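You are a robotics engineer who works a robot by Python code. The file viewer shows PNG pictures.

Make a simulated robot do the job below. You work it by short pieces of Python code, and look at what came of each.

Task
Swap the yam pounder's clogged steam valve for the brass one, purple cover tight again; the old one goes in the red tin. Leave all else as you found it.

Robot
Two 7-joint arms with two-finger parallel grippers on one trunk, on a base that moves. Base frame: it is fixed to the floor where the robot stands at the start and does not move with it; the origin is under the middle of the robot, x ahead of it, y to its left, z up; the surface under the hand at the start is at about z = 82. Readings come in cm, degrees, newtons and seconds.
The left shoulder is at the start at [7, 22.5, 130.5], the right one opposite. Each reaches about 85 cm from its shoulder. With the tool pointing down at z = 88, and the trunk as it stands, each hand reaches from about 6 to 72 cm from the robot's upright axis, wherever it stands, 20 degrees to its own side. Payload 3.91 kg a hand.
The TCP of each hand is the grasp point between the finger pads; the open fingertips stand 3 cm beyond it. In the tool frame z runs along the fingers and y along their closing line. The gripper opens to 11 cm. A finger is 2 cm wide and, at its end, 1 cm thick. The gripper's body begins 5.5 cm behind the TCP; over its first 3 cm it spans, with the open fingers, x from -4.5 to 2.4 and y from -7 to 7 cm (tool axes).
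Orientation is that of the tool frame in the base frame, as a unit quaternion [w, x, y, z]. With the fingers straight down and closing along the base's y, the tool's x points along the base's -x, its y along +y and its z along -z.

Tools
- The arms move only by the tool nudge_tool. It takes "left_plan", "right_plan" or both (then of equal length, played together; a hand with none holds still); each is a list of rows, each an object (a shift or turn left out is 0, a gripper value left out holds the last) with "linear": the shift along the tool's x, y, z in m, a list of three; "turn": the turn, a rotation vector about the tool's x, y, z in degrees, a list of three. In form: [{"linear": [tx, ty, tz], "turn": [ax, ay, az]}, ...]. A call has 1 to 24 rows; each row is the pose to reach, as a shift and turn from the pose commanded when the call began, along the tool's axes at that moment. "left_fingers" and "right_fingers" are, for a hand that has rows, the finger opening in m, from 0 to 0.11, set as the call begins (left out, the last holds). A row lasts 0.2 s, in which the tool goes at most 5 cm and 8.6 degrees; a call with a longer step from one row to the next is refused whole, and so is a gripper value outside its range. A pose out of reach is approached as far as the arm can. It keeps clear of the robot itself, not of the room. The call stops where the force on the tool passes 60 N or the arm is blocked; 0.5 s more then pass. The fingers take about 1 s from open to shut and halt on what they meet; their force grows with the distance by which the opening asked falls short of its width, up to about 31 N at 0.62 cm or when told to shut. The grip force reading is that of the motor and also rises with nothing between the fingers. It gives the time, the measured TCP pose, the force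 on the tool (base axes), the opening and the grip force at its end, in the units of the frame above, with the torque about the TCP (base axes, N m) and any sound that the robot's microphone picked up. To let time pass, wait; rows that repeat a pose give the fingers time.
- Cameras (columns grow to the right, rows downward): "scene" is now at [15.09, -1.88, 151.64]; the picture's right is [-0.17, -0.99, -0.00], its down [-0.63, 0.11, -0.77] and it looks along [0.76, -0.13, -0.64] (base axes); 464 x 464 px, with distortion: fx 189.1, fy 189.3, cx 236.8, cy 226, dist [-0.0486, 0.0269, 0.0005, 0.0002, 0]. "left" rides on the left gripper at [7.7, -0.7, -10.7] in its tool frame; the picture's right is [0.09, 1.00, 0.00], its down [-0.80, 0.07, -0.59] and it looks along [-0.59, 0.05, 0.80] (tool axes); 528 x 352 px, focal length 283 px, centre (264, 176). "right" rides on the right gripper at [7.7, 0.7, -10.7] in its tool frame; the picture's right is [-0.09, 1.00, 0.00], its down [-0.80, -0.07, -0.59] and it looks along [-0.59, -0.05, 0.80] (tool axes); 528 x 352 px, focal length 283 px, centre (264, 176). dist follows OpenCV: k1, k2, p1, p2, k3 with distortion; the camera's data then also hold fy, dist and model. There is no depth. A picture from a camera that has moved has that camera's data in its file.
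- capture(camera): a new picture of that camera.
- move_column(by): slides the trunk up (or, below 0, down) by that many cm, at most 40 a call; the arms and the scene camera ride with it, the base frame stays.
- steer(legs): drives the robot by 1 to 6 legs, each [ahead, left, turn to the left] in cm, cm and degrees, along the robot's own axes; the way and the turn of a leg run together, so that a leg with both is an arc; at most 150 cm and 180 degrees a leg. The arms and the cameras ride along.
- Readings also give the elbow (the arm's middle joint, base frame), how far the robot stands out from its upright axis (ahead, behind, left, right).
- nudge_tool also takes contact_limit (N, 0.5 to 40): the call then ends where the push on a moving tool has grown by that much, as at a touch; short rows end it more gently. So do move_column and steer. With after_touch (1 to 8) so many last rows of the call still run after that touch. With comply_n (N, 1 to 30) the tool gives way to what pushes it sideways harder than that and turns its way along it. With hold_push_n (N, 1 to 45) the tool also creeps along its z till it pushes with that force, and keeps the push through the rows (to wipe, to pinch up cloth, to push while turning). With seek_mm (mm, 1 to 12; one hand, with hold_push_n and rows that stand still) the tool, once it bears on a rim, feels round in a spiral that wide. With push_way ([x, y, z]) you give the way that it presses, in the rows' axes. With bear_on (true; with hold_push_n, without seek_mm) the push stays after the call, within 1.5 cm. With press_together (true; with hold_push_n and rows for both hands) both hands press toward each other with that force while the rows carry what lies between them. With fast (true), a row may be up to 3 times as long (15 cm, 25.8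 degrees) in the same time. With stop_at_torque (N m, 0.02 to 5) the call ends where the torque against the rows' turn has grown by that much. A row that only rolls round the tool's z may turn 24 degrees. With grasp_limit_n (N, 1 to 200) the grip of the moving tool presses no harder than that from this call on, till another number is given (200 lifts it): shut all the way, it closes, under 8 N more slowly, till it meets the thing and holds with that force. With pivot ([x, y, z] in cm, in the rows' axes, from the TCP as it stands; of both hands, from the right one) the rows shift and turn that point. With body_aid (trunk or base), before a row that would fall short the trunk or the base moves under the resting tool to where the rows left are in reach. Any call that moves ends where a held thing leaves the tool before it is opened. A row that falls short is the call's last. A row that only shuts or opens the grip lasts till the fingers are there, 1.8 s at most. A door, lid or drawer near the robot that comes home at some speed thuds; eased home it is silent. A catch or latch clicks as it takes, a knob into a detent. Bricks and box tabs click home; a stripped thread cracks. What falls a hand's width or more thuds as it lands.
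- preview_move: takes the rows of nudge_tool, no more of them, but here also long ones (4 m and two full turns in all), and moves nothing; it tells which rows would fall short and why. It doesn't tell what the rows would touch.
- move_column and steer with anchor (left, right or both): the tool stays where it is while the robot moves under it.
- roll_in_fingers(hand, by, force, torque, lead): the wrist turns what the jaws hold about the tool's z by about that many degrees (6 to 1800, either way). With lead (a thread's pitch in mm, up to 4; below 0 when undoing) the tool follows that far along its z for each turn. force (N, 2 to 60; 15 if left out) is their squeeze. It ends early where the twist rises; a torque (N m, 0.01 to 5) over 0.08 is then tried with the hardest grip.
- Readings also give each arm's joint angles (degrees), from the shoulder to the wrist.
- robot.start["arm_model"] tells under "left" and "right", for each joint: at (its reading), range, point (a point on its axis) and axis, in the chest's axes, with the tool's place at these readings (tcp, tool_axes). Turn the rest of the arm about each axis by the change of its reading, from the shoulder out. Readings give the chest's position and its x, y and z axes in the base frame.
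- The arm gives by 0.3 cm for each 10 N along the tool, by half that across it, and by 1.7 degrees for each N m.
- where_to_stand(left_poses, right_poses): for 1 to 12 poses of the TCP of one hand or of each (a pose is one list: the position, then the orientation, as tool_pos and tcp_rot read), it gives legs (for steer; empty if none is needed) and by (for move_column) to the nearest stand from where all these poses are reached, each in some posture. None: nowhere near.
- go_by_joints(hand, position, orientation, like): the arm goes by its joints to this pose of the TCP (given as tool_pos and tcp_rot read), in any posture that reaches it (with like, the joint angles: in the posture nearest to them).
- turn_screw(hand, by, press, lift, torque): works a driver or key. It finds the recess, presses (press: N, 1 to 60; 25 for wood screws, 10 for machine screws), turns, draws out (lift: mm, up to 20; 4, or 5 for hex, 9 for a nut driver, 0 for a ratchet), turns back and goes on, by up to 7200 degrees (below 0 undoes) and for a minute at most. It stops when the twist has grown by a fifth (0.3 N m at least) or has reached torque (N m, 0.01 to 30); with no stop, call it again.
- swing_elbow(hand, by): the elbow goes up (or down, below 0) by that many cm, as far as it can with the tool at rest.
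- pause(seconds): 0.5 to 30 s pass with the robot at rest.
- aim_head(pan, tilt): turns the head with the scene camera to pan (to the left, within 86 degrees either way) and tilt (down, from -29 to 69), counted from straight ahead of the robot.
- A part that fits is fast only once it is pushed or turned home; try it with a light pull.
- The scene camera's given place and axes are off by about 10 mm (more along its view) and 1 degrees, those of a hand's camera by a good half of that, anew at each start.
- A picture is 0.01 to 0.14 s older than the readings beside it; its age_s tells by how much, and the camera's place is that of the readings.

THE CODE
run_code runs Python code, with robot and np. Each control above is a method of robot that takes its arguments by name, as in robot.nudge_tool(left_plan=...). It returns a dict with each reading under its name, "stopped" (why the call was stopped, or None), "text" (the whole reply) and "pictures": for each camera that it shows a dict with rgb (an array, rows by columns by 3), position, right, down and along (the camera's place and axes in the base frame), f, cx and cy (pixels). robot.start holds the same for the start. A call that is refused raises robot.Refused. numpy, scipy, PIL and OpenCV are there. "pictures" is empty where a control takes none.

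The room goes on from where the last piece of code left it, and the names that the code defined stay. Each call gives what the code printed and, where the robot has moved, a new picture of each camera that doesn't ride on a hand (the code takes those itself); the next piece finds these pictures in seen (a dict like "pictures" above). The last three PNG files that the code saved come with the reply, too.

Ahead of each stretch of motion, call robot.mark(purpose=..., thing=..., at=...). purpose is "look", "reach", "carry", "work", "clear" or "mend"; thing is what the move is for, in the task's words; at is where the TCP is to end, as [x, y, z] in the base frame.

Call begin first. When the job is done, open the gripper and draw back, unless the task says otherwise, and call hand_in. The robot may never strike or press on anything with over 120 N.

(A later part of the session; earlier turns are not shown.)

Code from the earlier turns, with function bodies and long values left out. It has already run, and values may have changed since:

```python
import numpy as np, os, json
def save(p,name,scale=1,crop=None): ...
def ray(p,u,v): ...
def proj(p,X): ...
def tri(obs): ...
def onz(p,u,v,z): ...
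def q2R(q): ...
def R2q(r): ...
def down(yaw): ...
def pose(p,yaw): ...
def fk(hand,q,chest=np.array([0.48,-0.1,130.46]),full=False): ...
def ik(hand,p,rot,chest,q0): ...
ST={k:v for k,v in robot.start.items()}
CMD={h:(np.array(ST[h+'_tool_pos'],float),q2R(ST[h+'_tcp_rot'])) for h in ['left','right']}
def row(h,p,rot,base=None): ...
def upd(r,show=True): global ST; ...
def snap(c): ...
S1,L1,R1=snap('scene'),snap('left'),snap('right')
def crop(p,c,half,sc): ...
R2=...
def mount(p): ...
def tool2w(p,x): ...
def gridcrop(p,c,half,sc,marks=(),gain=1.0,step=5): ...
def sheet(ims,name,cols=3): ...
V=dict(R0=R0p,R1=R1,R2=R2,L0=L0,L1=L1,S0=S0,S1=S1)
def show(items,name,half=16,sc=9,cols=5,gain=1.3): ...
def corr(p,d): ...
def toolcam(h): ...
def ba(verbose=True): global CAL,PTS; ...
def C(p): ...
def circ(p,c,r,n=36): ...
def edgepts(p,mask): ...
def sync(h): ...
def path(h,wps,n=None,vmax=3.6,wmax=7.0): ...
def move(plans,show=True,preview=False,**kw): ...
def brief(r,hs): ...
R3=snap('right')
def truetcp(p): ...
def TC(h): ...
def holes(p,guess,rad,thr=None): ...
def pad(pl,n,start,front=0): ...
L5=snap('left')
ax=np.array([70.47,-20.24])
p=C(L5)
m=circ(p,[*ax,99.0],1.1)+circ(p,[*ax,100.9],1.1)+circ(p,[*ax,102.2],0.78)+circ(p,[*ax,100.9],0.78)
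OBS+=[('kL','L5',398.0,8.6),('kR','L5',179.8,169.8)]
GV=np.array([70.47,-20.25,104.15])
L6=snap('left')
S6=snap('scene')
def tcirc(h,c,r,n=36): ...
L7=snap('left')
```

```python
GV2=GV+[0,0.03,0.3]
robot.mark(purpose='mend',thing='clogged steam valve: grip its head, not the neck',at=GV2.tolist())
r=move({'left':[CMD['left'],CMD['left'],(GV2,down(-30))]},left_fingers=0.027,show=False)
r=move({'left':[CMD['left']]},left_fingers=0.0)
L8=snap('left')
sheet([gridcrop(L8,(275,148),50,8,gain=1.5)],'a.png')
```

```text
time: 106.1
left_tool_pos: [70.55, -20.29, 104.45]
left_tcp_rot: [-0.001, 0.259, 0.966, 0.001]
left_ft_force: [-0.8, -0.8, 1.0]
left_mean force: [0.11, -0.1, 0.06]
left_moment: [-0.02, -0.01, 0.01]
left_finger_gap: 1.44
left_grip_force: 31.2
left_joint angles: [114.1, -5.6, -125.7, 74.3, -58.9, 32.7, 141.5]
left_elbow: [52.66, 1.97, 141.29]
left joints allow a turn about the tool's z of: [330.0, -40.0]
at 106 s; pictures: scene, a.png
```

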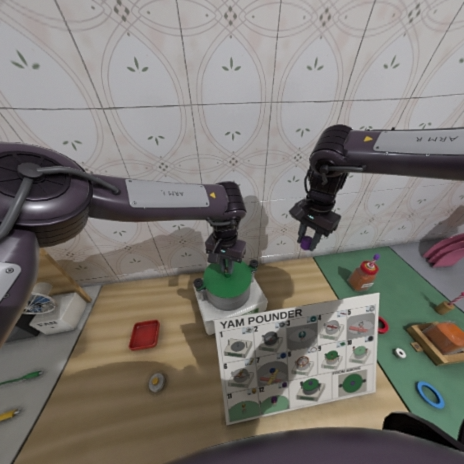

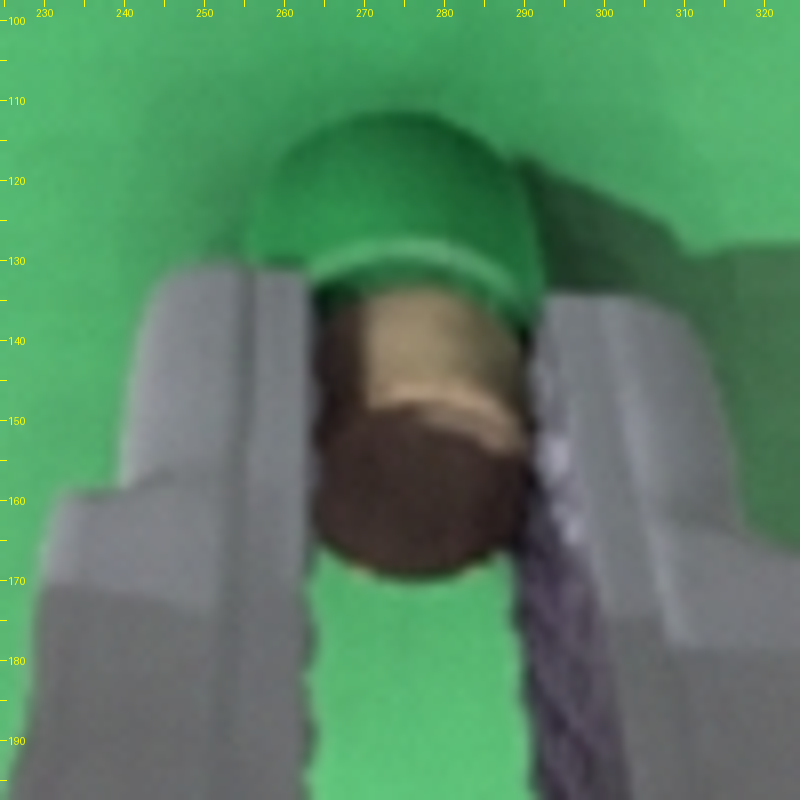

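```python
SEAT=dict(cmd=CMD['left'][0].copy(),read=np.array(ST['left_tool_pos']),cam=truetcp(L8)[0]);print(SEAT)
robot.mark(purpose='work',thing='clogged steam valve: pull out',at=(GV2+[0,0,3.5]).tolist())
pl=[(GV2+[0,0,z],down(-30)) for z in (0.3,0.7,1.2,1.7,2.2,2.7,3.2,3.5)]
r=move({'left':pl},contact_limit=14)
L9=snap('left');S7=snap('scene')
sheet([gridcrop(L9,(275,128),50,8,gain=1.5),gridcrop(S7,(227,264),25,16,gain=1.5)],'a.png')
```

```text
{'cmd': array([ 70.47, -20.22, 104.45]), 'read': array([ 70.55, -20.29, 104.45]), 'cam': array([ 70.37394688, -20.1133658 , 104.64851384])}
time: 108.2
left_tool_pos: [70.28, -20.25, 107.95]
left_tcp_rot: [-0.001, 0.259, 0.966, 0.001]
left_ft_force: [-0.1, -0.4, -0.1]
left_moment: [-0.01, -0.05, 0.04]
left_finger_gap: 1.44
left_grip_force: 30.8
left_joint angles: [117.6, -4.9, -123.7, 74.8, -61.9, 35.4, 140.4]
left_elbow: [51.99, 2.22, 142.96]
left joints allow a turn about the tool's z of: [330.0, -40.0]
at 108 s; pictures: scene, a.png
```

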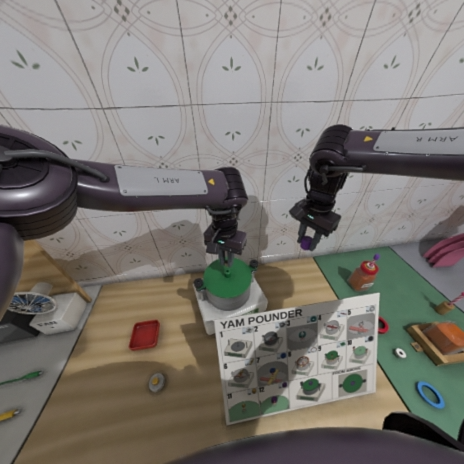

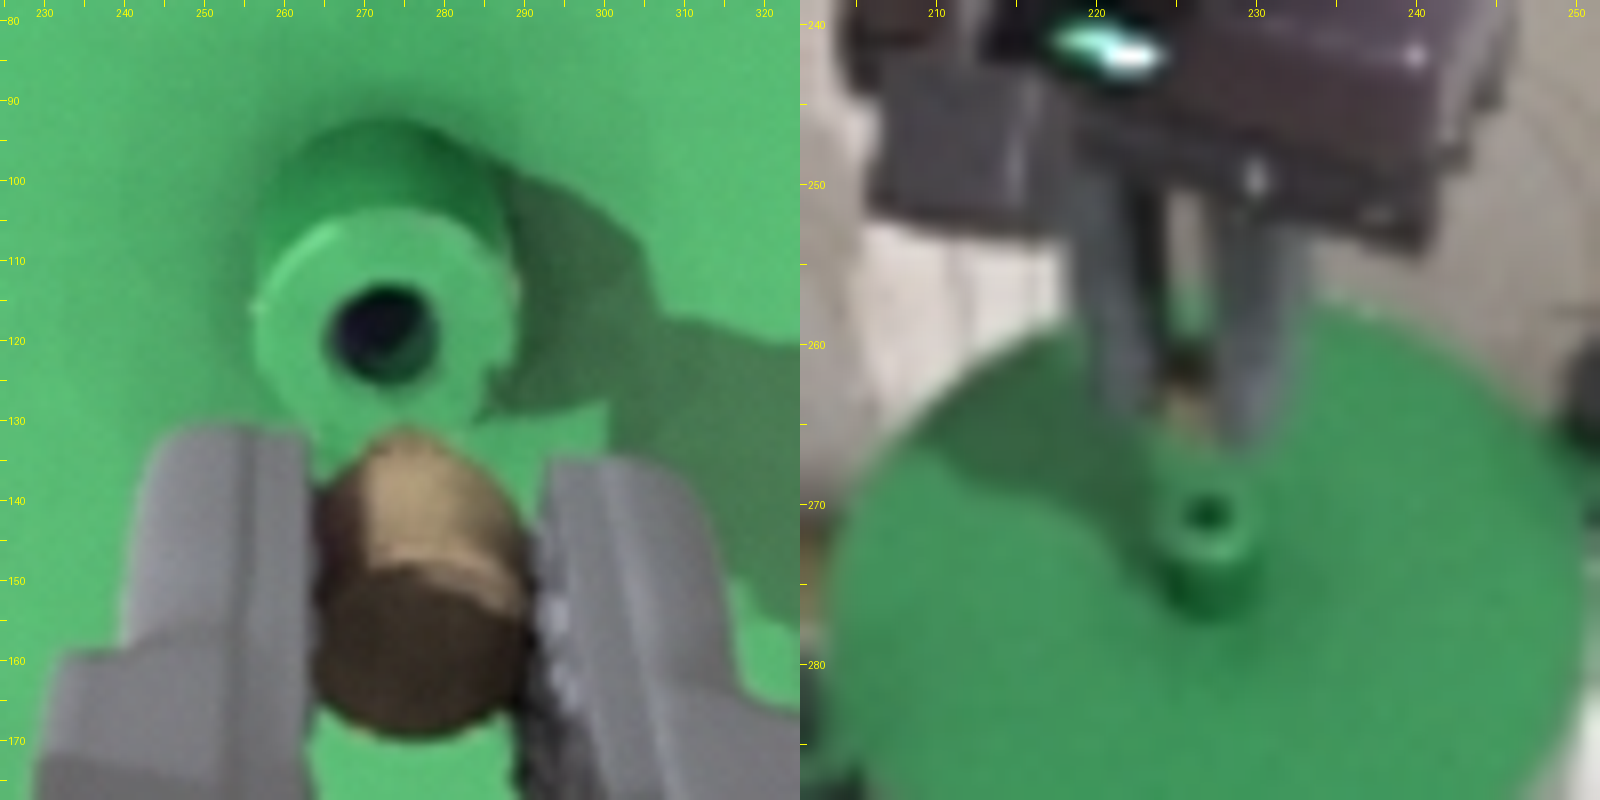

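```python
V['L9']=L9
sheet([gridcrop(L1,(300,98),35,8,gain=1.2),gridcrop(R2,(435,112),40,7,gain=1.3),gridcrop(R3,(483,132),47,6,gain=1.3)],'a.png')
ims=[]
def sq(c,a,ang,z,rr=0.9):
    pts=[]
    for k in range(4):
        cc=np.array([(a-rr)*np.sqrt(2)*np.cos(np.pi/4+k*np.pi/2),(a-rr)*np.sqrt(2)*np.sin(np.pi/4+k*np.pi/2)])
        for t in np.linspace(0,np.pi/2,4): pts.append(cc+rr*np.array([np.cos(t+k*np.pi/2),np.sin(t+k*np.pi/2)]))
    Rm=np.array([[np.cos(ang),-np.sin(ang)],[np.sin(ang),np.cos(ang)]])
    return [np.r_[c+Rm@q,z] for q in pts]
for z in (83,84,85):
    print(z,'L1',[onz(C(L1),u,v,z)[:2].tolist() for u,v in [(283,74.5),(326,78),(318,123),(276,119)]])
    print(z,'R2',[onz(C(R2),u,v,z)[:2].tolist() for u,v in [(437,81),(470,109),(430,143),(399,115)]])
print('base corner',onz(C(L1),184,68,88),onz(C(L1),210,160,88),onz(C(L1),189,72,82))
```

```text
83 L1 [[58.23, 6.2], [58.08, 14.07], [66.98, 14.48], [66.96, 6.01]]
83 R2 [[58.51, 5.82], [58.19, 14.63], [66.26, 14.68], [65.9, 5.49]]
84 L1 [[57.95, 6.11], [57.8, 13.83], [66.53, 14.23], [66.51, 5.92]]
84 R2 [[58.6, 5.13], [58.29, 13.75], [66.19, 13.8], [65.83, 4.81]]
85 L1 [[57.67, 6.02], [57.52, 13.58], [66.08, 13.98], [66.06, 5.83]]
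85 R2 [[58.69, 4.45], [58.39, 12.88], [66.11, 12.93], [65.76, 4.14]]
base corner [ 57.37 -10.29  88.  ] [74.66 -6.35 88.  ] [ 59.76 -10.9   82.  ]
at 108 s; pictures: a.png
```

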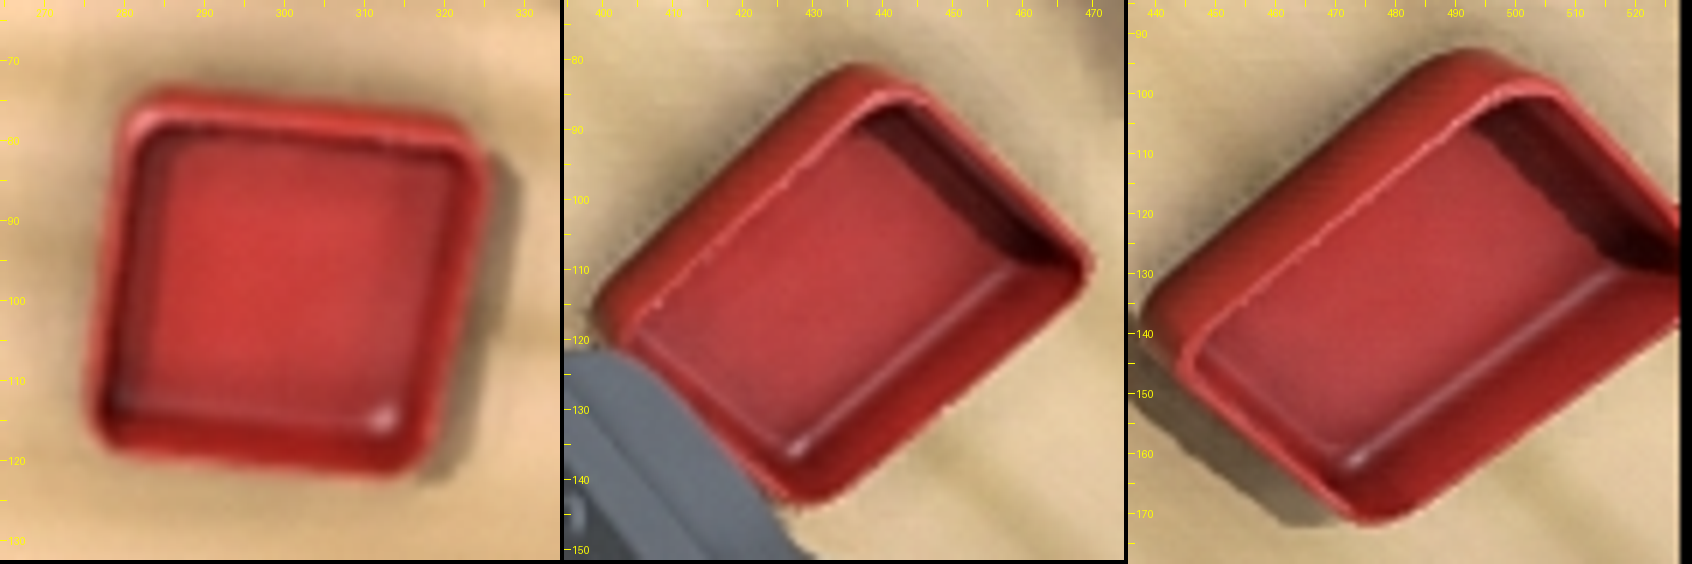

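```python
T=np.array([62.3,10.1])
pl=path('left',[([69.3,-13,108.8],down(-30)),([65,3,104],down(-30)),([62.6,9.3,95],down(-30)),([*T,88.2],down(-30))])
print(len(pl));move({'left':pl},preview=True)
robot.mark(purpose='carry',thing='clogged steam valve to the red tin',at=[*T,86.7])
r=move({'left':pl})
L10=snap('left');V['L10']=L10;save(L10,'l.png',2)
```

```text
17
every row is in reach
time: 112.8
left_tool_pos: [62.26, 9.84, 88.25]
left_tcp_rot: [-0.001, 0.259, 0.966, 0.0]
left_ft_force: [0.4, 0.3, 0.0]
left_moment: [0.03, -0.01, 0.01]
left_finger_gap: 1.44
left_grip_force: 30.9
left_joint angles: [91.2, 50.1, -122.0, 101.0, -59.3, -5.1, 109.4]
left_elbow: [45.62, 28.3, 129.79]
left joints allow a turn about the tool's z of: [290.0, -70.0]
at 113 s; pictures: scene, l.png
```

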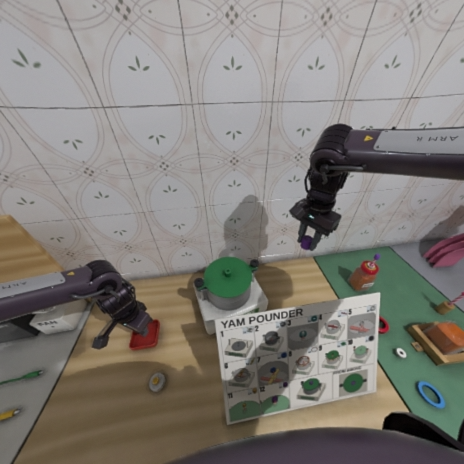

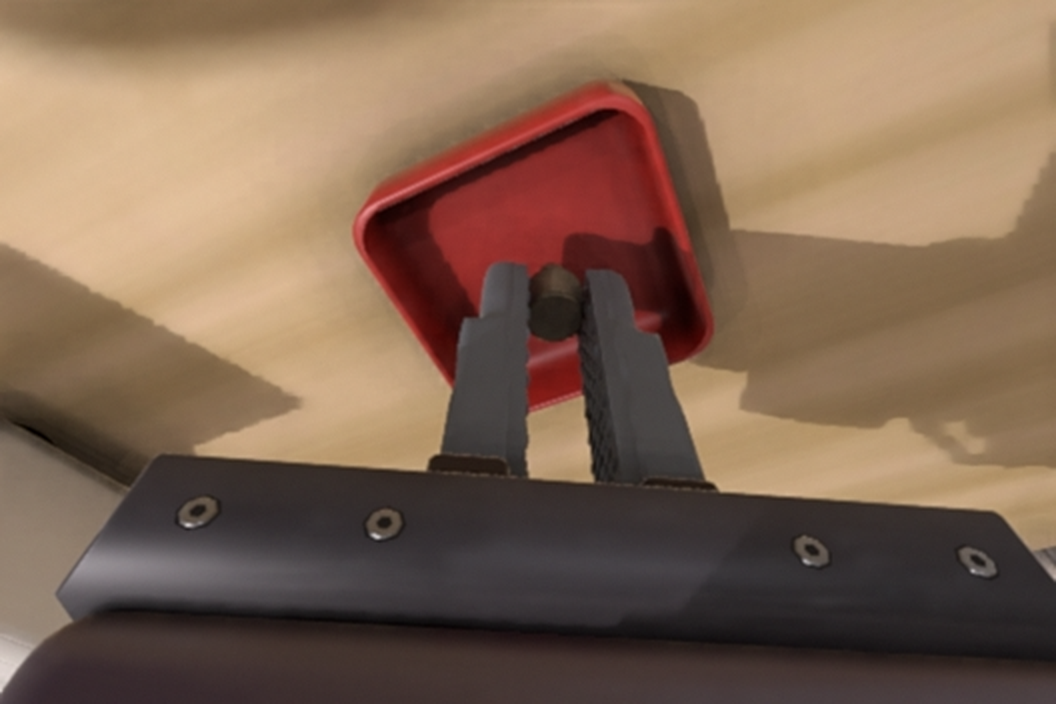

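```python
pl=[([*T,z],down(-30)) for z in np.arange(87.8,85.3,-0.3)]
pl=[(np.array(p),r_) for p,r_ in pl]
r=move({'left':pl},contact_limit=2.5)
L11=snap('left');save(L11,'l.png',2)
```

```text
time: 114.8
left_tool_pos: [62.09, 10.05, 86.63]
left_tcp_rot: [-0.001, 0.259, 0.966, 0.001]
left_ft_force: [0.1, 0.4, 0.2]
left_moment: [-0.02, -0.02, 0.0]
left_finger_gap: 1.44
left_grip_force: 31.2
left_joint angles: [89.0, 49.3, -122.2, 99.0, -57.5, -5.8, 108.3]
left_elbow: [45.99, 28.13, 128.73]
left joints allow a turn about the tool's z of: [290.0, -70.0]
stopped in row 7 (left hand): the force on the tool changed by as much as was asked; the commanded pose now lies on the row's line, as far along as the tool got
at 115 s; pictures: scene, l.png
```

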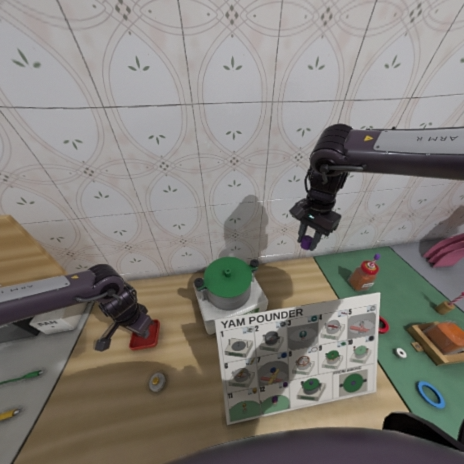

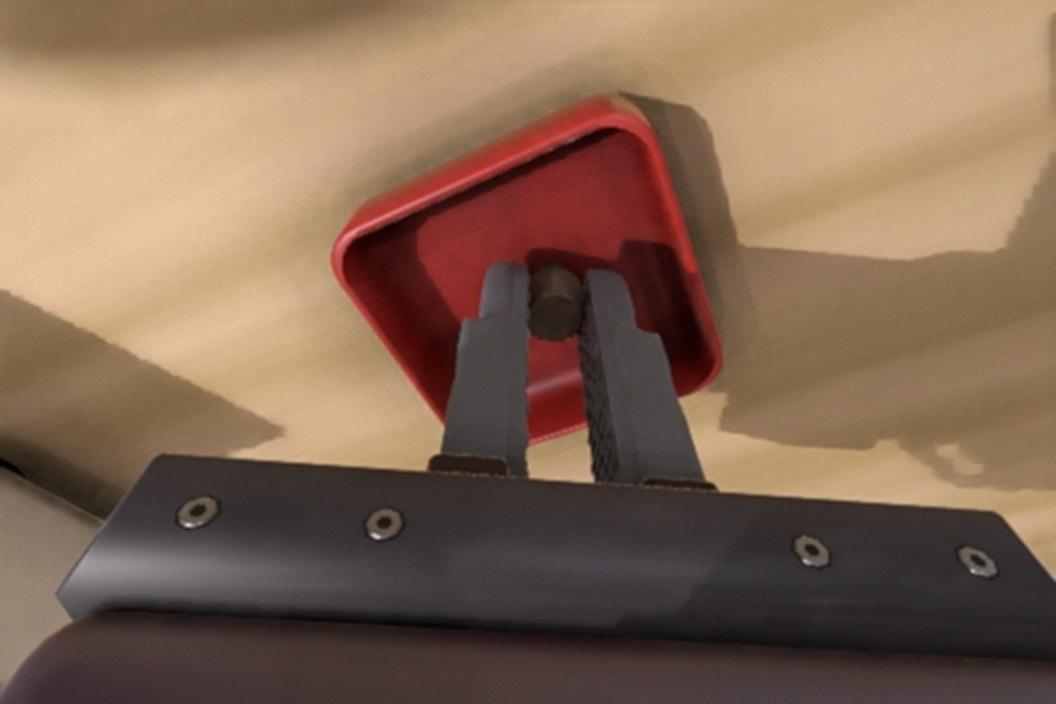

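```python
CMD['left']=(np.array([*T,86.6]),down(-30))
robot.mark(purpose='clear',thing='clogged steam valve left in the red tin',at=[*T,86.6])
r=move({'left':[CMD['left']]},left_fingers=0.036,show=False)
B=PTS['br'].copy()
pl=path('left',[([61.8,9.9,90.5],down(-30)),([56,7.3,93],down(-30)),([B[0],B[1],91.5],down(-30))])
move({'left':pl},preview=True)
robot.mark(purpose='reach',thing='brass valve',at=[B[0],B[1],91.5])
r=move({'left':pl})
L12=snap('left');V['L12']=L12;S8=snap('scene');save(L12,'l.png',2)
p=C(L12)
sheet([gridcrop(p,proj(p,B),45,8,circ(p,B,0.78),gain=1.2)],'a.png')
```

```text
every row is in reach
time: 117.5
left_tool_pos: [48.55, 3.9, 91.67]
left_tcp_rot: [-0.001, 0.259, 0.966, 0.002]
left_ft_force: [-1.1, 0.5, -0.5]
left_moment: [0.03, -0.03, 0.03]
left_finger_gap: 3.62
left_grip_force: 0.0
left_joint angles: [90.6, 54.2, -120.9, 130.2, -65.8, -19.0, 131.9]
left_elbow: [43.86, 29.94, 129.8]
left joints allow a turn about the tool's z of: [310.0, -40.0]
at 118 s; pictures: scene, l.png, a.png
```

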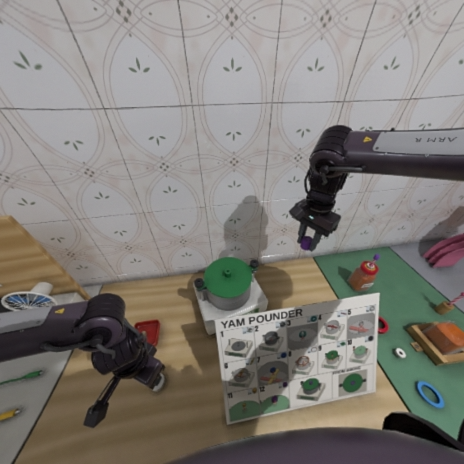

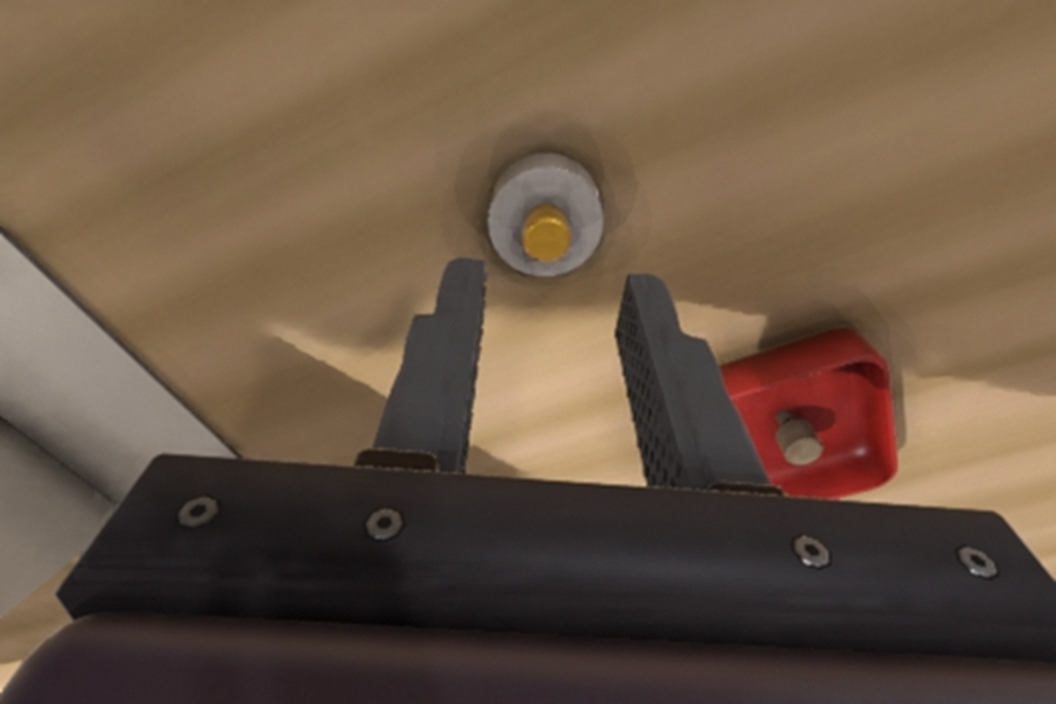

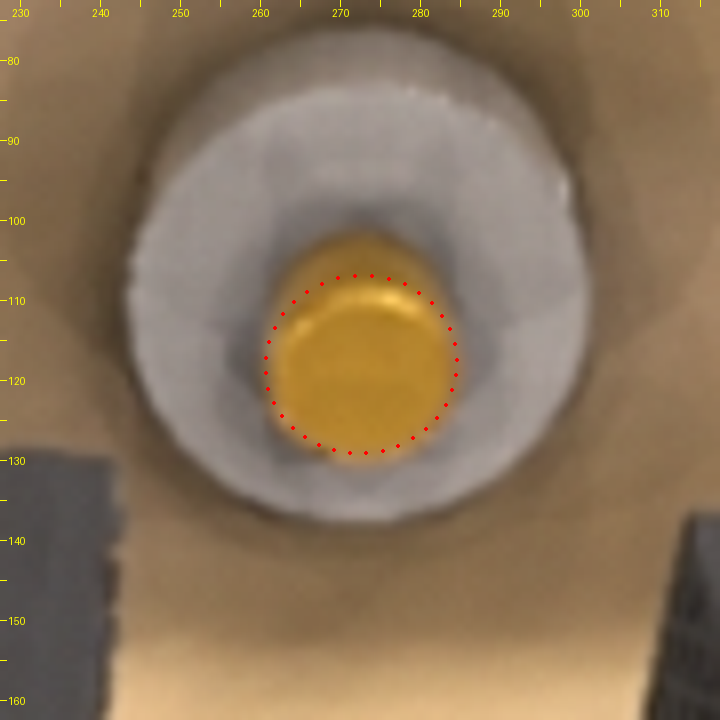

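```python
OBS+=[('br','L12',272.6,119.0)]
ba()
B=PTS['br'].copy()
GB=np.array([B[0],B[1],B[2]+2.25])
robot.mark(purpose='reach',thing='brass valve',at=GB.tolist())
r=move({'left':path('left',[(GB,down(-30))],n=5)},left_fingers=0.03)
L13=snap('left');V['L13']=L13
m=tcirc('left',[0,0,2.05],0.78)+tcirc('left',[0,0,3.25],0.78)
sheet([gridcrop(L8,(275,148),45,8,m,gain=1.5),gridcrop(L13,(275,148),45,8,m,gain=1.3)],'a.png')
```

```text
left [-0.64 -0.32  0.31  0.35  0.21 -0.54] [0.05 0.08 0.12 0.19 0.15 0.1 ]
right [-0.09 -0.55  1.82  0.32  0.05  0.  ] [0.02 0.07 0.11 0.18 0.1  0.1 ]
scene [-0.31  0.24 -0.87  0.05 -0.51 -0.16] [0.59 0.39 0.25 0.34 0.46 0.29]
tool [ 0.94  2.98  5.5   2.4  -6.33  2.43  4.42]
TL [ 52.17 -15.06 108.21] [0.13 0.19 0.33]
TR [ 51.72 -57.05 108.73] [0.12 0.2  0.53]
br [48.51  3.98 84.75] [0.09 0.07 0.19]
cov [ 70.45 -20.25 103.22] [0.08 0.06 0.16]
kL [ 68.07 -10.77 100.93] [0.08 0.09 0.19]
kR [ 72.76 -29.77 100.78] [0.1  0.08 0.19]
[('left', 'f1', [0.0, -0.9])]
time: 118.8
left_tool_pos: [48.42, 3.91, 87.02]
left_tcp_rot: [-0.001, 0.259, 0.966, 0.003]
left_ft_force: [-0.3, 0.5, 0.6]
left_moment: [0.01, -0.02, -0.04]
left_finger_gap: 3.02
left_grip_force: 0.1
left_joint angles: [85.7, 51.4, -124.3, 124.5, -59.2, -22.7, 127.6]
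left_elbow: [45.13, 28.91, 127.7]
left joints allow a turn about the tool's z of: [300.0, -50.0]
at 119 s; pictures: scene, a.png
```

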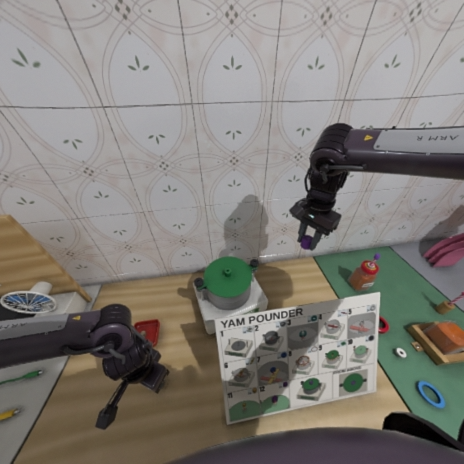

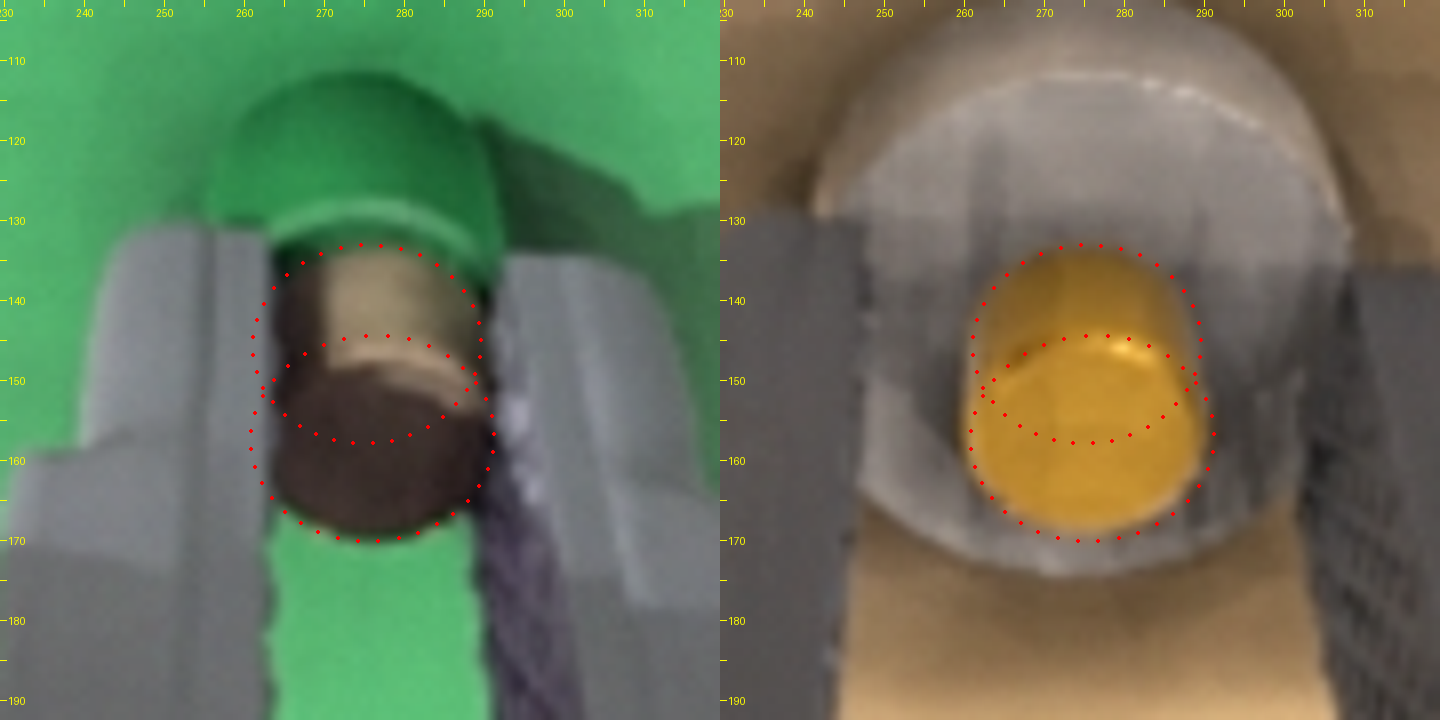

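```python
r=move({'left':[CMD['left']]},left_fingers=0.0)
L14=snap('left')
if 1.3<ST['left_finger_gap']<1.6:
    robot.mark(purpose='carry',thing='brass valve out of its holder',at=(GB+[0,0,3]).tolist())
    r=move({'left':[(GB+[0,0,z],down(-30)) for z in (0.4,1.0,1.7,2.4,3.0)]})
L15=snap('left')
sheet([gridcrop(L14,(275,140),45,8,m,gain=1.3),gridcrop(L15,(275,140),45,8,m,gain=1.3)],'a.png')
```

```text
time: 119.8
left_tool_pos: [48.39, 3.93, 86.98]
left_tcp_rot: [0.003, 0.26, 0.966, 0.003]
left_ft_force: [-0.5, 0.0, 0.5]
left_mean force: [-0.06, -0.42, 0.1]
left_moment: [0.01, -0.01, -0.02]
left_finger_gap: 1.44
left_grip_force: 31.5
left_joint angles: [85.6, 51.7, -124.5, 124.7, -58.8, -23.4, 127.4]
left_elbow: [44.85, 29.09, 127.36]
left joints allow a turn about the tool's z of: [300.0, -50.0]
time: 121.1
left_tool_pos: [48.37, 3.89, 89.79]
left_tcp_rot: [0.002, 0.259, 0.966, 0.003]
left_ft_force: [-0.6, -0.3, 0.8]
left_moment: [0.01, -0.02, -0.02]
left_finger_gap: 1.44
left_grip_force: 30.9
left_joint angles: [89.0, 53.4, -122.2, 128.7, -63.4, -20.9, 130.5]
left_elbow: [44.25, 29.78, 128.56]
left joints allow a turn about the tool's z of: [310.0, -40.0]
at 121 s; pictures: scene, a.png
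```

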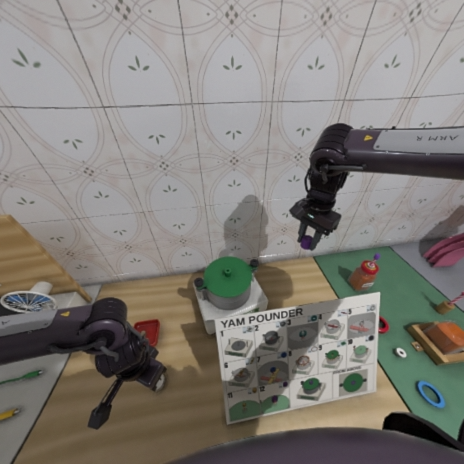

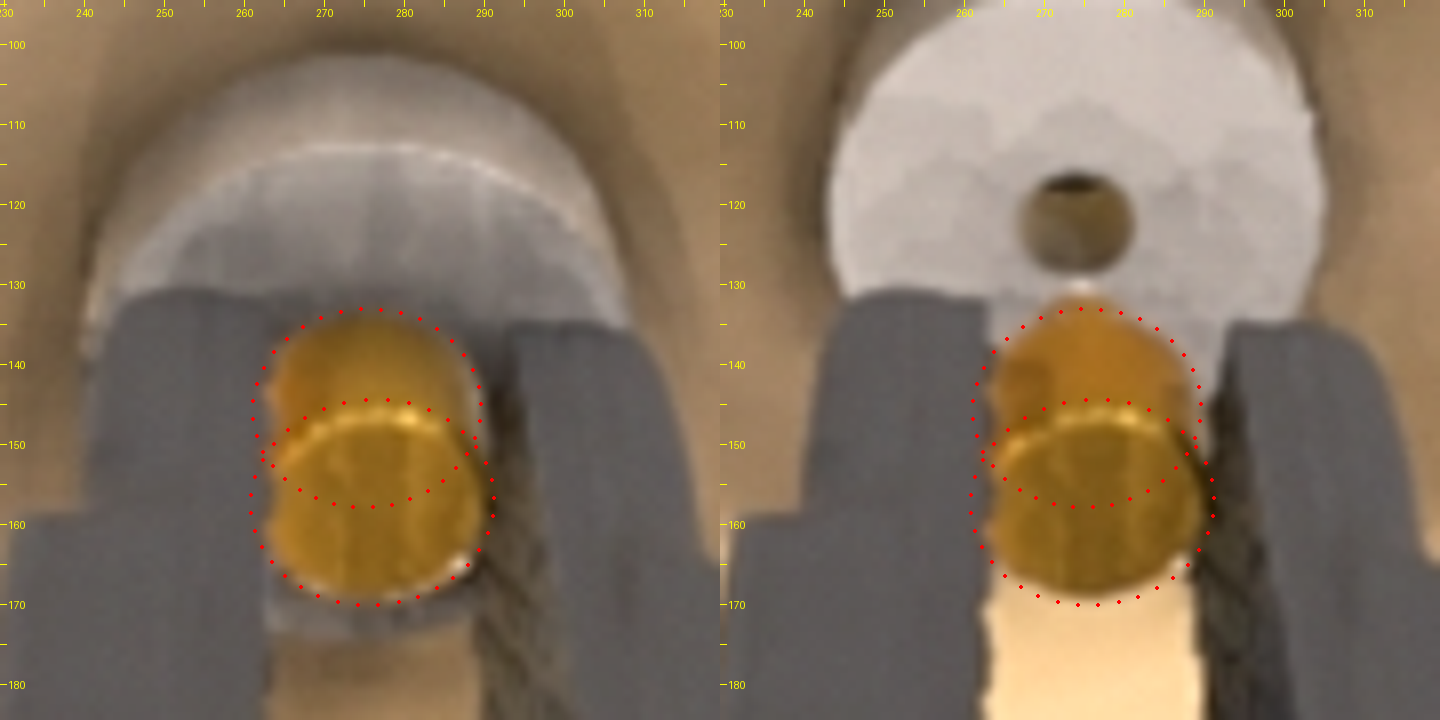

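```python
A=SEAT['cmd']+[0,0,3.5]
pl=path('left',[([53,2.5,101],down(-30)),([62,-6,109.5],down(-30)),([69.3,-18.2,110],down(-30)),(A,down(-30))])
print(len(pl));move({'left':pl},preview=True)
robot.mark(purpose='carry',thing='brass valve to the neck in the lid',at=A.tolist())
r=move({'left':pl})
L16=snap('left');V['L16']=L16
m2=tcirc('left',[0,0,6.7],0.42)+tcirc('left',[0,0,6.7],1.1)
sheet([gridcrop(L9,(275,130),40,9,m2,gain=1.3),gridcrop(L16,(275,130),40,9,m2,gain=1.3)],'a.png')
```

```text
18
every row is in reach
time: 125.9
left_tool_pos: [70.47, -20.37, 107.97]
left_tcp_rot: [0.001, 0.26, 0.966, 0.003]
left_ft_force: [0.1, 0.1, -0.4]
left_moment: [0.01, -0.01, 0.0]
left_finger_gap: 1.44
left_grip_force: 31.1
left_joint angles: [113.3, -3.1, -117.1, 72.7, -69.7, 30.0, 135.6]
left_elbow: [52.96, 3.19, 141.02]
left joints allow a turn about the tool's z of: [330.0, -40.0]
at 126 s; pictures: scene, a.png
```

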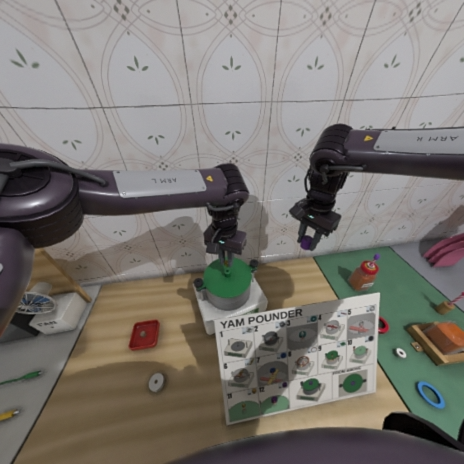

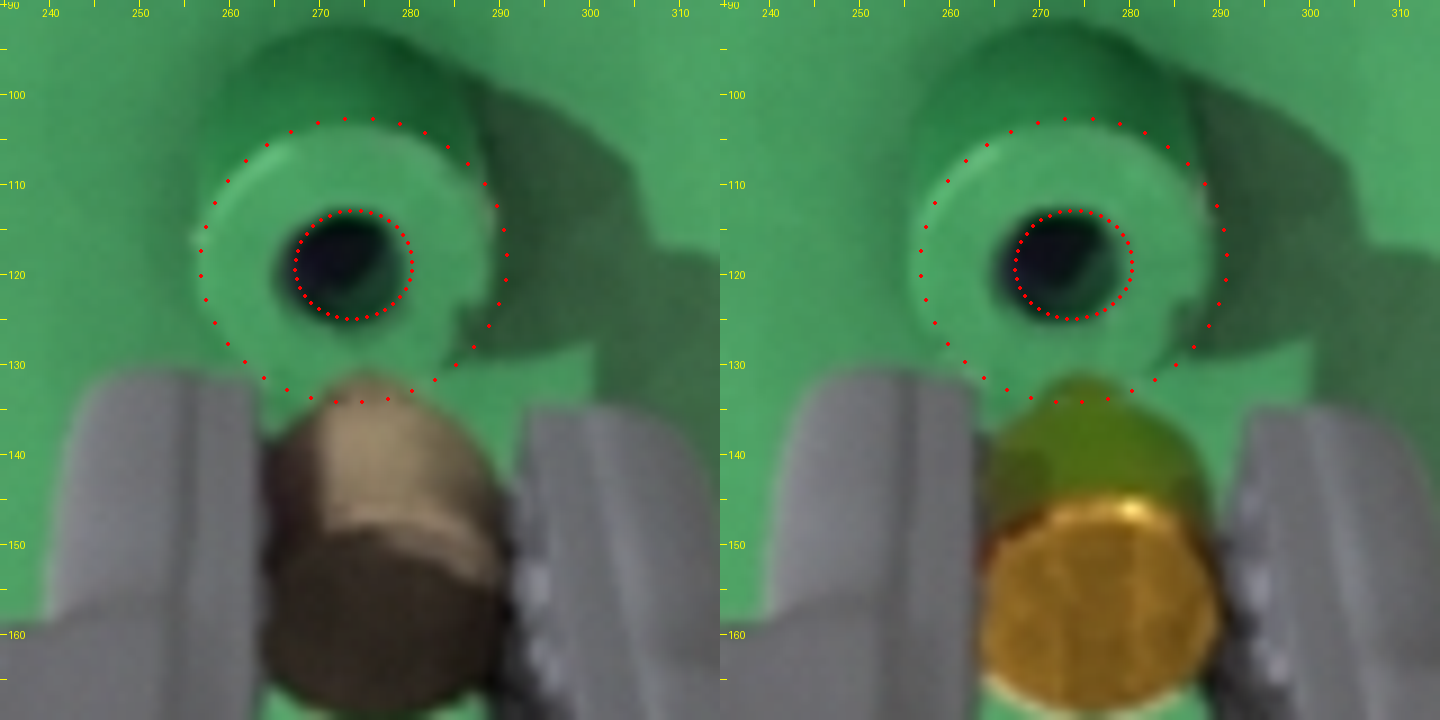

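```python
xy=SEAT['cmd'][:2]+[-0.025,-0.045]
pl=[(np.array([*xy,z]),down(-30)) for z in (107.4,106.9,106.4,106.0,105.7,105.4,105.1,104.85,104.65,104.5,104.35,104.2)]
robot.mark(purpose='carry',thing='brass valve into its seat',at=[*xy,104.45])
r=move({'left':pl},contact_limit=3)
L17=snap('left')
sheet([gridcrop(L8,(275,140),40,9,gain=1.3),gridcrop(L17,(275,140),40,9,gain=1.3)],'a.png')
```

```text
time: 127.6
left_tool_pos: [70.29, -20.31, 105.97]
left_tcp_rot: [0.001, 0.26, 0.966, 0.003]
left_ft_force: [-0.8, -0.9, 0.5]
left_moment: [-0.02, 0.07, 0.02]
left_finger_gap: 1.44
left_grip_force: 30.9
left_joint angles: [110.9, -3.2, -117.6, 72.3, -68.7, 28.1, 135.7]
left_elbow: [53.46, 3.07, 139.93]
left joints allow a turn about the tool's z of: [330.0, -40.0]
stopped in row 6 (left hand): the force on the tool changed by as much as was asked; the commanded pose now lies on the row's line, as far along as the tool got
at 128 s; pictures: scene, a.png
```

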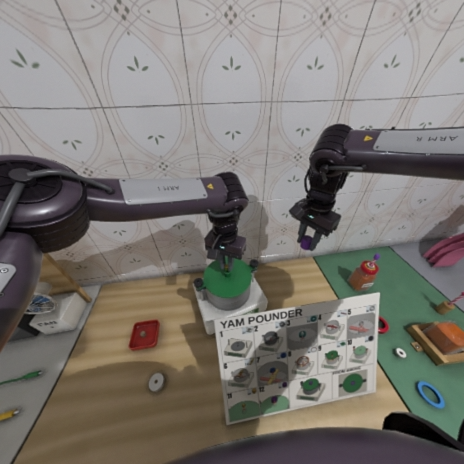

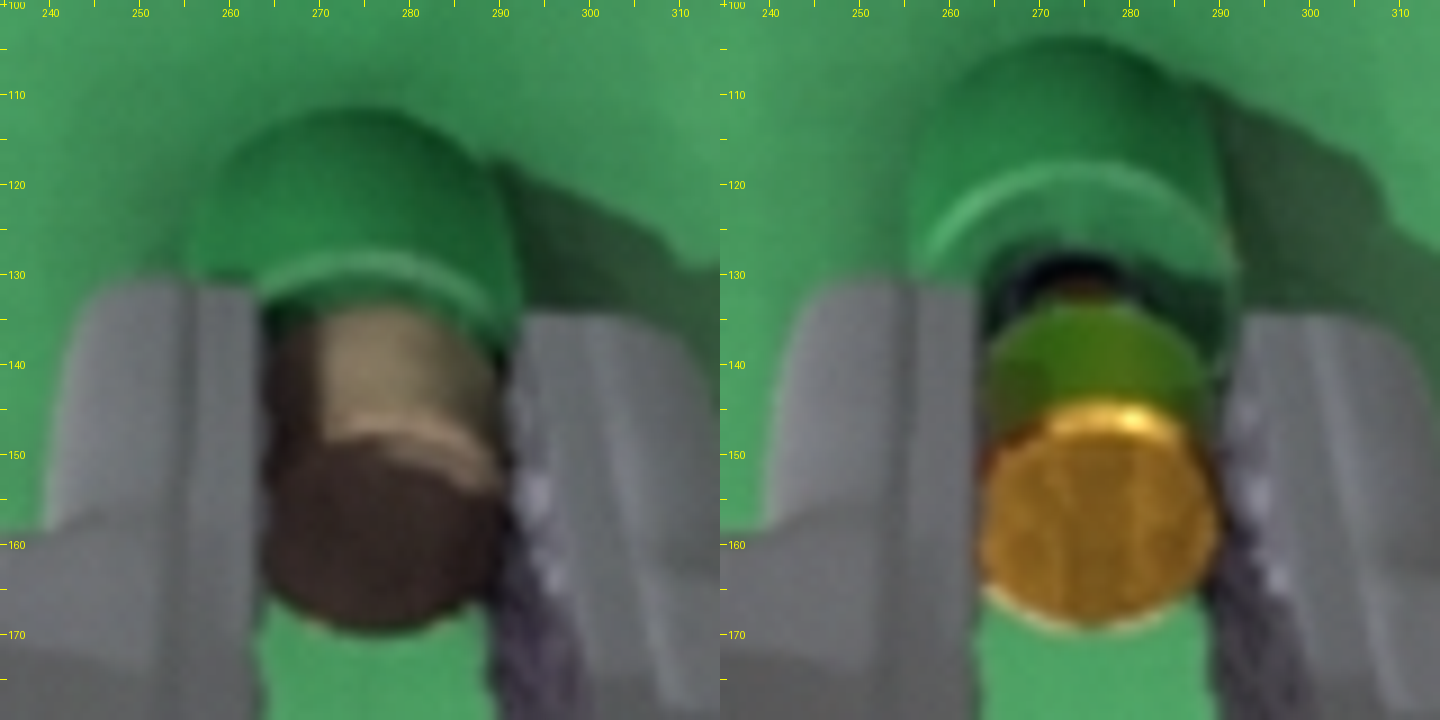

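```python
tc=TC('left')
for z in (4.5,4.7,4.9):
    print(z,'hole near edge',onz(tc,274,126.6,z),'stem near edge',onz(tc,274.5,130.8,z),'boss near edge',onz(tc,274,116.8,z))
print('hole L16',[onz(tc,u,v,z) for z in (6.5,6.7,6.9) for u,v in [(272.2,119.2)]])
print('hole edges L16',[onz(tc,u,v,6.7) for u,v in [(272.2,112.7),(272.2,125.8),(265,119.2),(279.5,119.2)]])
sheet([gridcrop(L17,(275,130),20,18,tcirc('left',[0,0,4.7],0.35,24),gain=2.5),gridcrop(L15,(275,130),20,18,tcirc('left',[0,0,4.7],0.35,24),gain=1.1)],'a.png')
```

```text
4.5 hole near edge [ 0.54 -0.11  4.5 ] stem near edge [ 0.28 -0.05  4.5 ] boss near edge [ 1.13 -0.18  4.5 ]
4.7 hole near edge [ 0.44 -0.09  4.7 ] stem near edge [ 0.17 -0.03  4.7 ] boss near edge [ 1.05 -0.16  4.7 ]
4.9 hole near edge [ 0.34 -0.07  4.9 ] stem near edge [ 0.07 -0.01  4.9 ] boss near edge [ 0.96 -0.15  4.9 ]
hole L16 [array([ 0.07, -0.12,  6.5 ]), array([-0.02, -0.1 ,  6.7 ]), array([-0.11, -0.09,  6.9 ])]
hole edges L16 [array([ 0.42, -0.15,  6.7 ]), array([-0.49, -0.05,  6.7 ]), array([-0.07, -0.56,  6.7 ]), array([0.02, 0.37, 6.7 ])]
at 128 s; pictures: a.png
```

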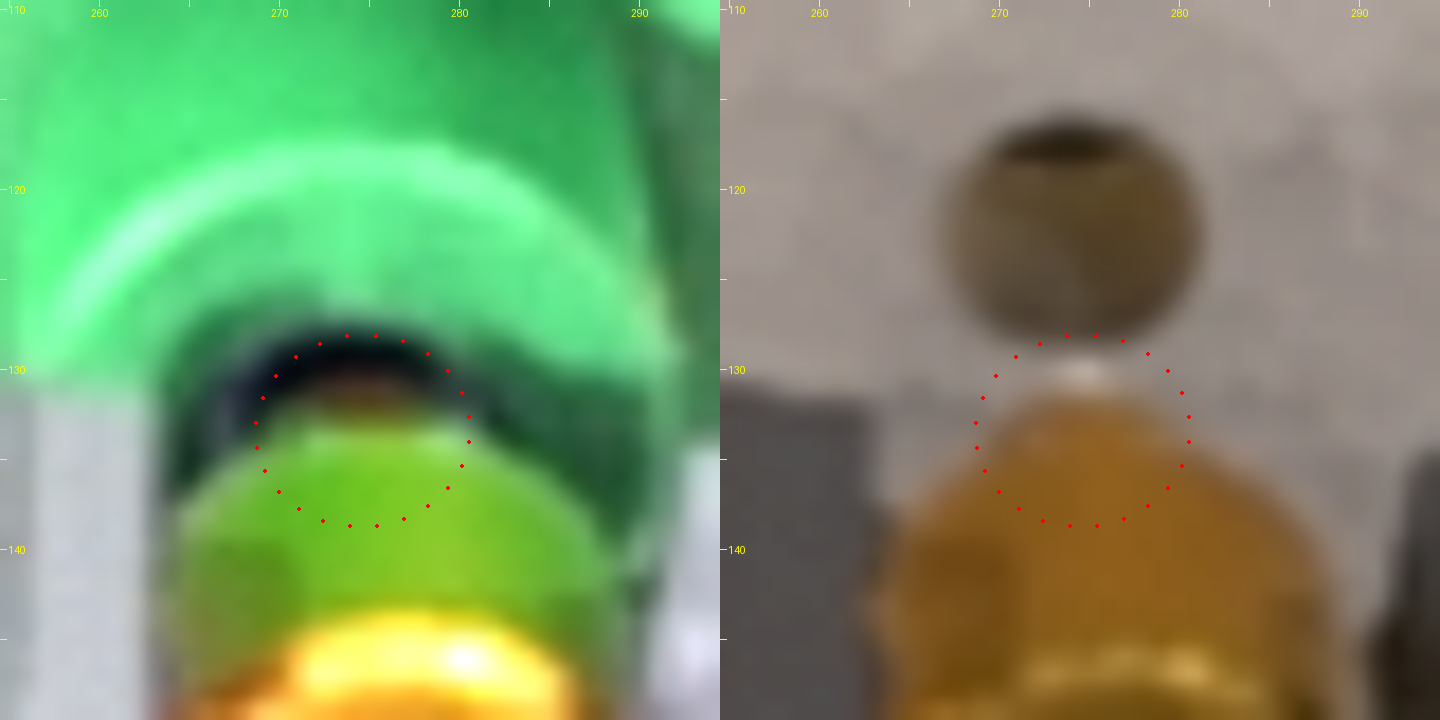

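```python
CMD['left']=(np.array([*xy,105.92]),down(-30))
d=down(-30).apply([0.12,-0.03,0])[:2]
xy2=xy+d
pl=[(np.array([*xy2,z]),down(-30)) for z in (106.0,105.85,105.65,105.4,105.1,104.85,104.65,104.5,104.35,104.2)]
robot.mark(purpose='carry',thing='brass valve into its seat',at=[*xy2,104.45])
r=move({'left':pl},contact_limit=4)
L18=snap('left')
sheet([gridcrop(L8,(275,140),40,9,gain=1.3),gridcrop(L18,(275,140),40,9,gain=1.3)],'a.png')
```

```text
time: 129.8
left_tool_pos: [70.2, -20.26, 104.94]
left_tcp_rot: [0.001, 0.26, 0.966, 0.003]
left_ft_force: [0.6, 0.0, 0.1]
left_moment: [-0.01, -0.01, 0.0]
left_finger_gap: 1.44
left_grip_force: 31.4
left_joint angles: [109.7, -3.0, -117.6, 72.9, -68.1, 26.6, 136.2]
left_elbow: [53.43, 3.12, 139.4]
left joints allow a turn about the tool's z of: [330.0, -40.0]
stopped in row 9 (left hand): the force on the tool changed by as much as was asked; the commanded pose now lies on the row's line, as far along as the tool got
at 130 s; pictures: scene, a.png
```

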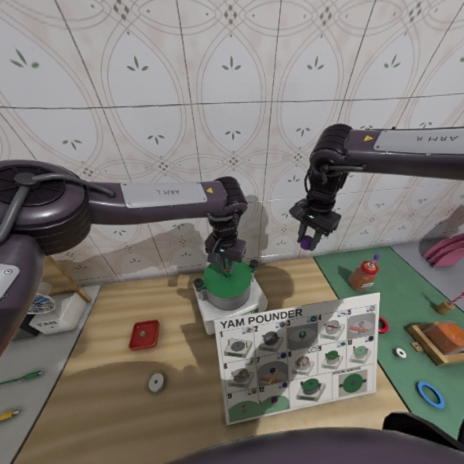

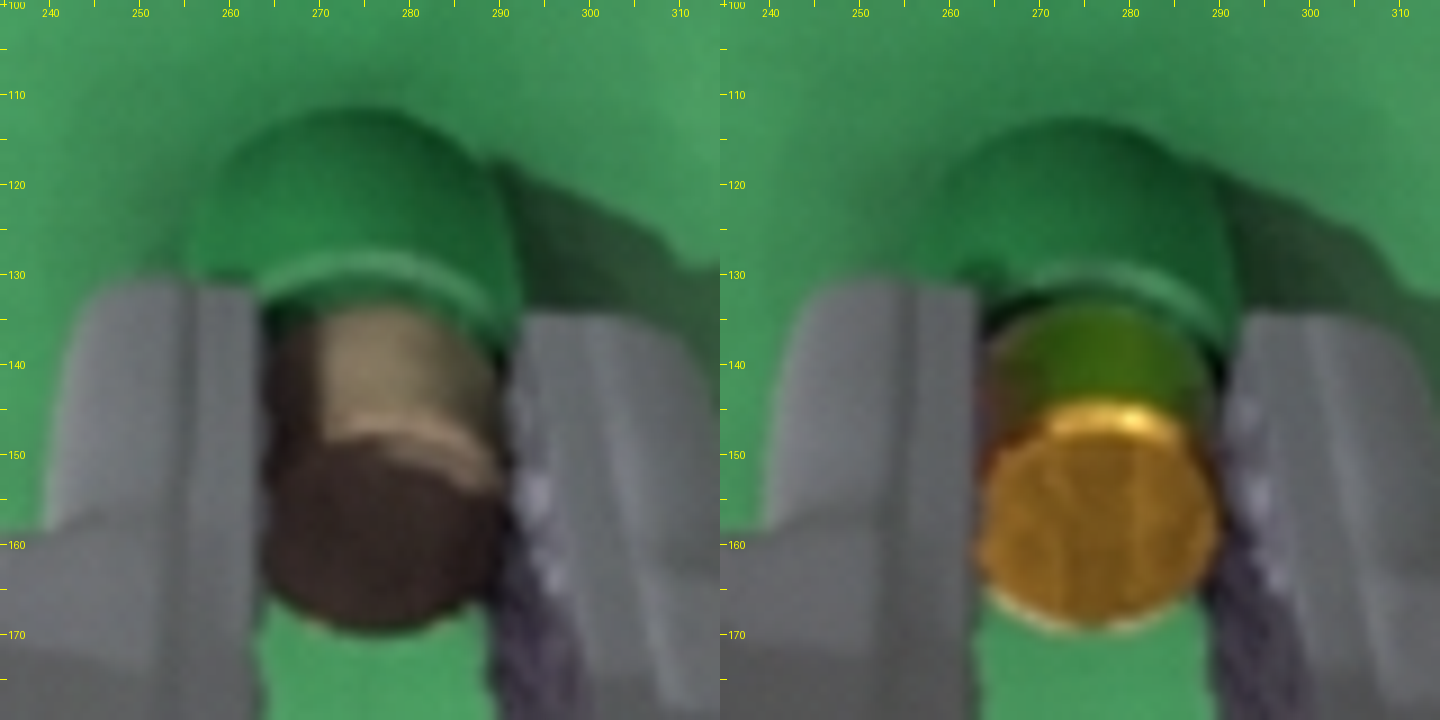

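```python
print(truetcp(L18)[0],truetcp(L17)[0],truetcp(L16)[0])
robot.mark(purpose='work',thing='brass valve: press home',at=[*xy2,104.6])
r=upd(robot.nudge_tool(left_plan=[{'linear':[0,0,0]}]*4,hold_push_n=7),False);brief(r,['left'])
L19=snap('left');print(truetcp(L19)[0])
sheet([gridcrop(L8,(275,140),40,9,gain=1.3),gridcrop(L19,(275,140),40,9,gain=1.3)],'a.png')
```

```text
[ 70.22384058 -20.19337776 104.973248  ] [ 70.2170243  -20.19570448 106.06502257] [ 70.2093656  -20.11837674 107.96194218]
time: 130.8
left_tool_pos: [70.24, -20.26, 104.94]
left_tcp_rot: [0.002, 0.258, 0.966, 0.003]
left_ft_force: [0.2, 1.1, 7.2]
left_mean force: [0.3, 0.1, 6.01]
left_moment: [-0.01, 0.02, 0.01]
left_finger_gap: 1.44
left_grip_force: 30.8
left_joint angles: [109.6, -3.0, -117.7, 72.5, -68.1, 26.5, 136.1]
left_elbow: [53.65, 2.9, 139.07]
left joints allow a turn about the tool's z of: [330.0, -40.0]
[ 70.27367324 -20.18888488 104.96754766]
at 131 s; pictures: scene, a.png
```

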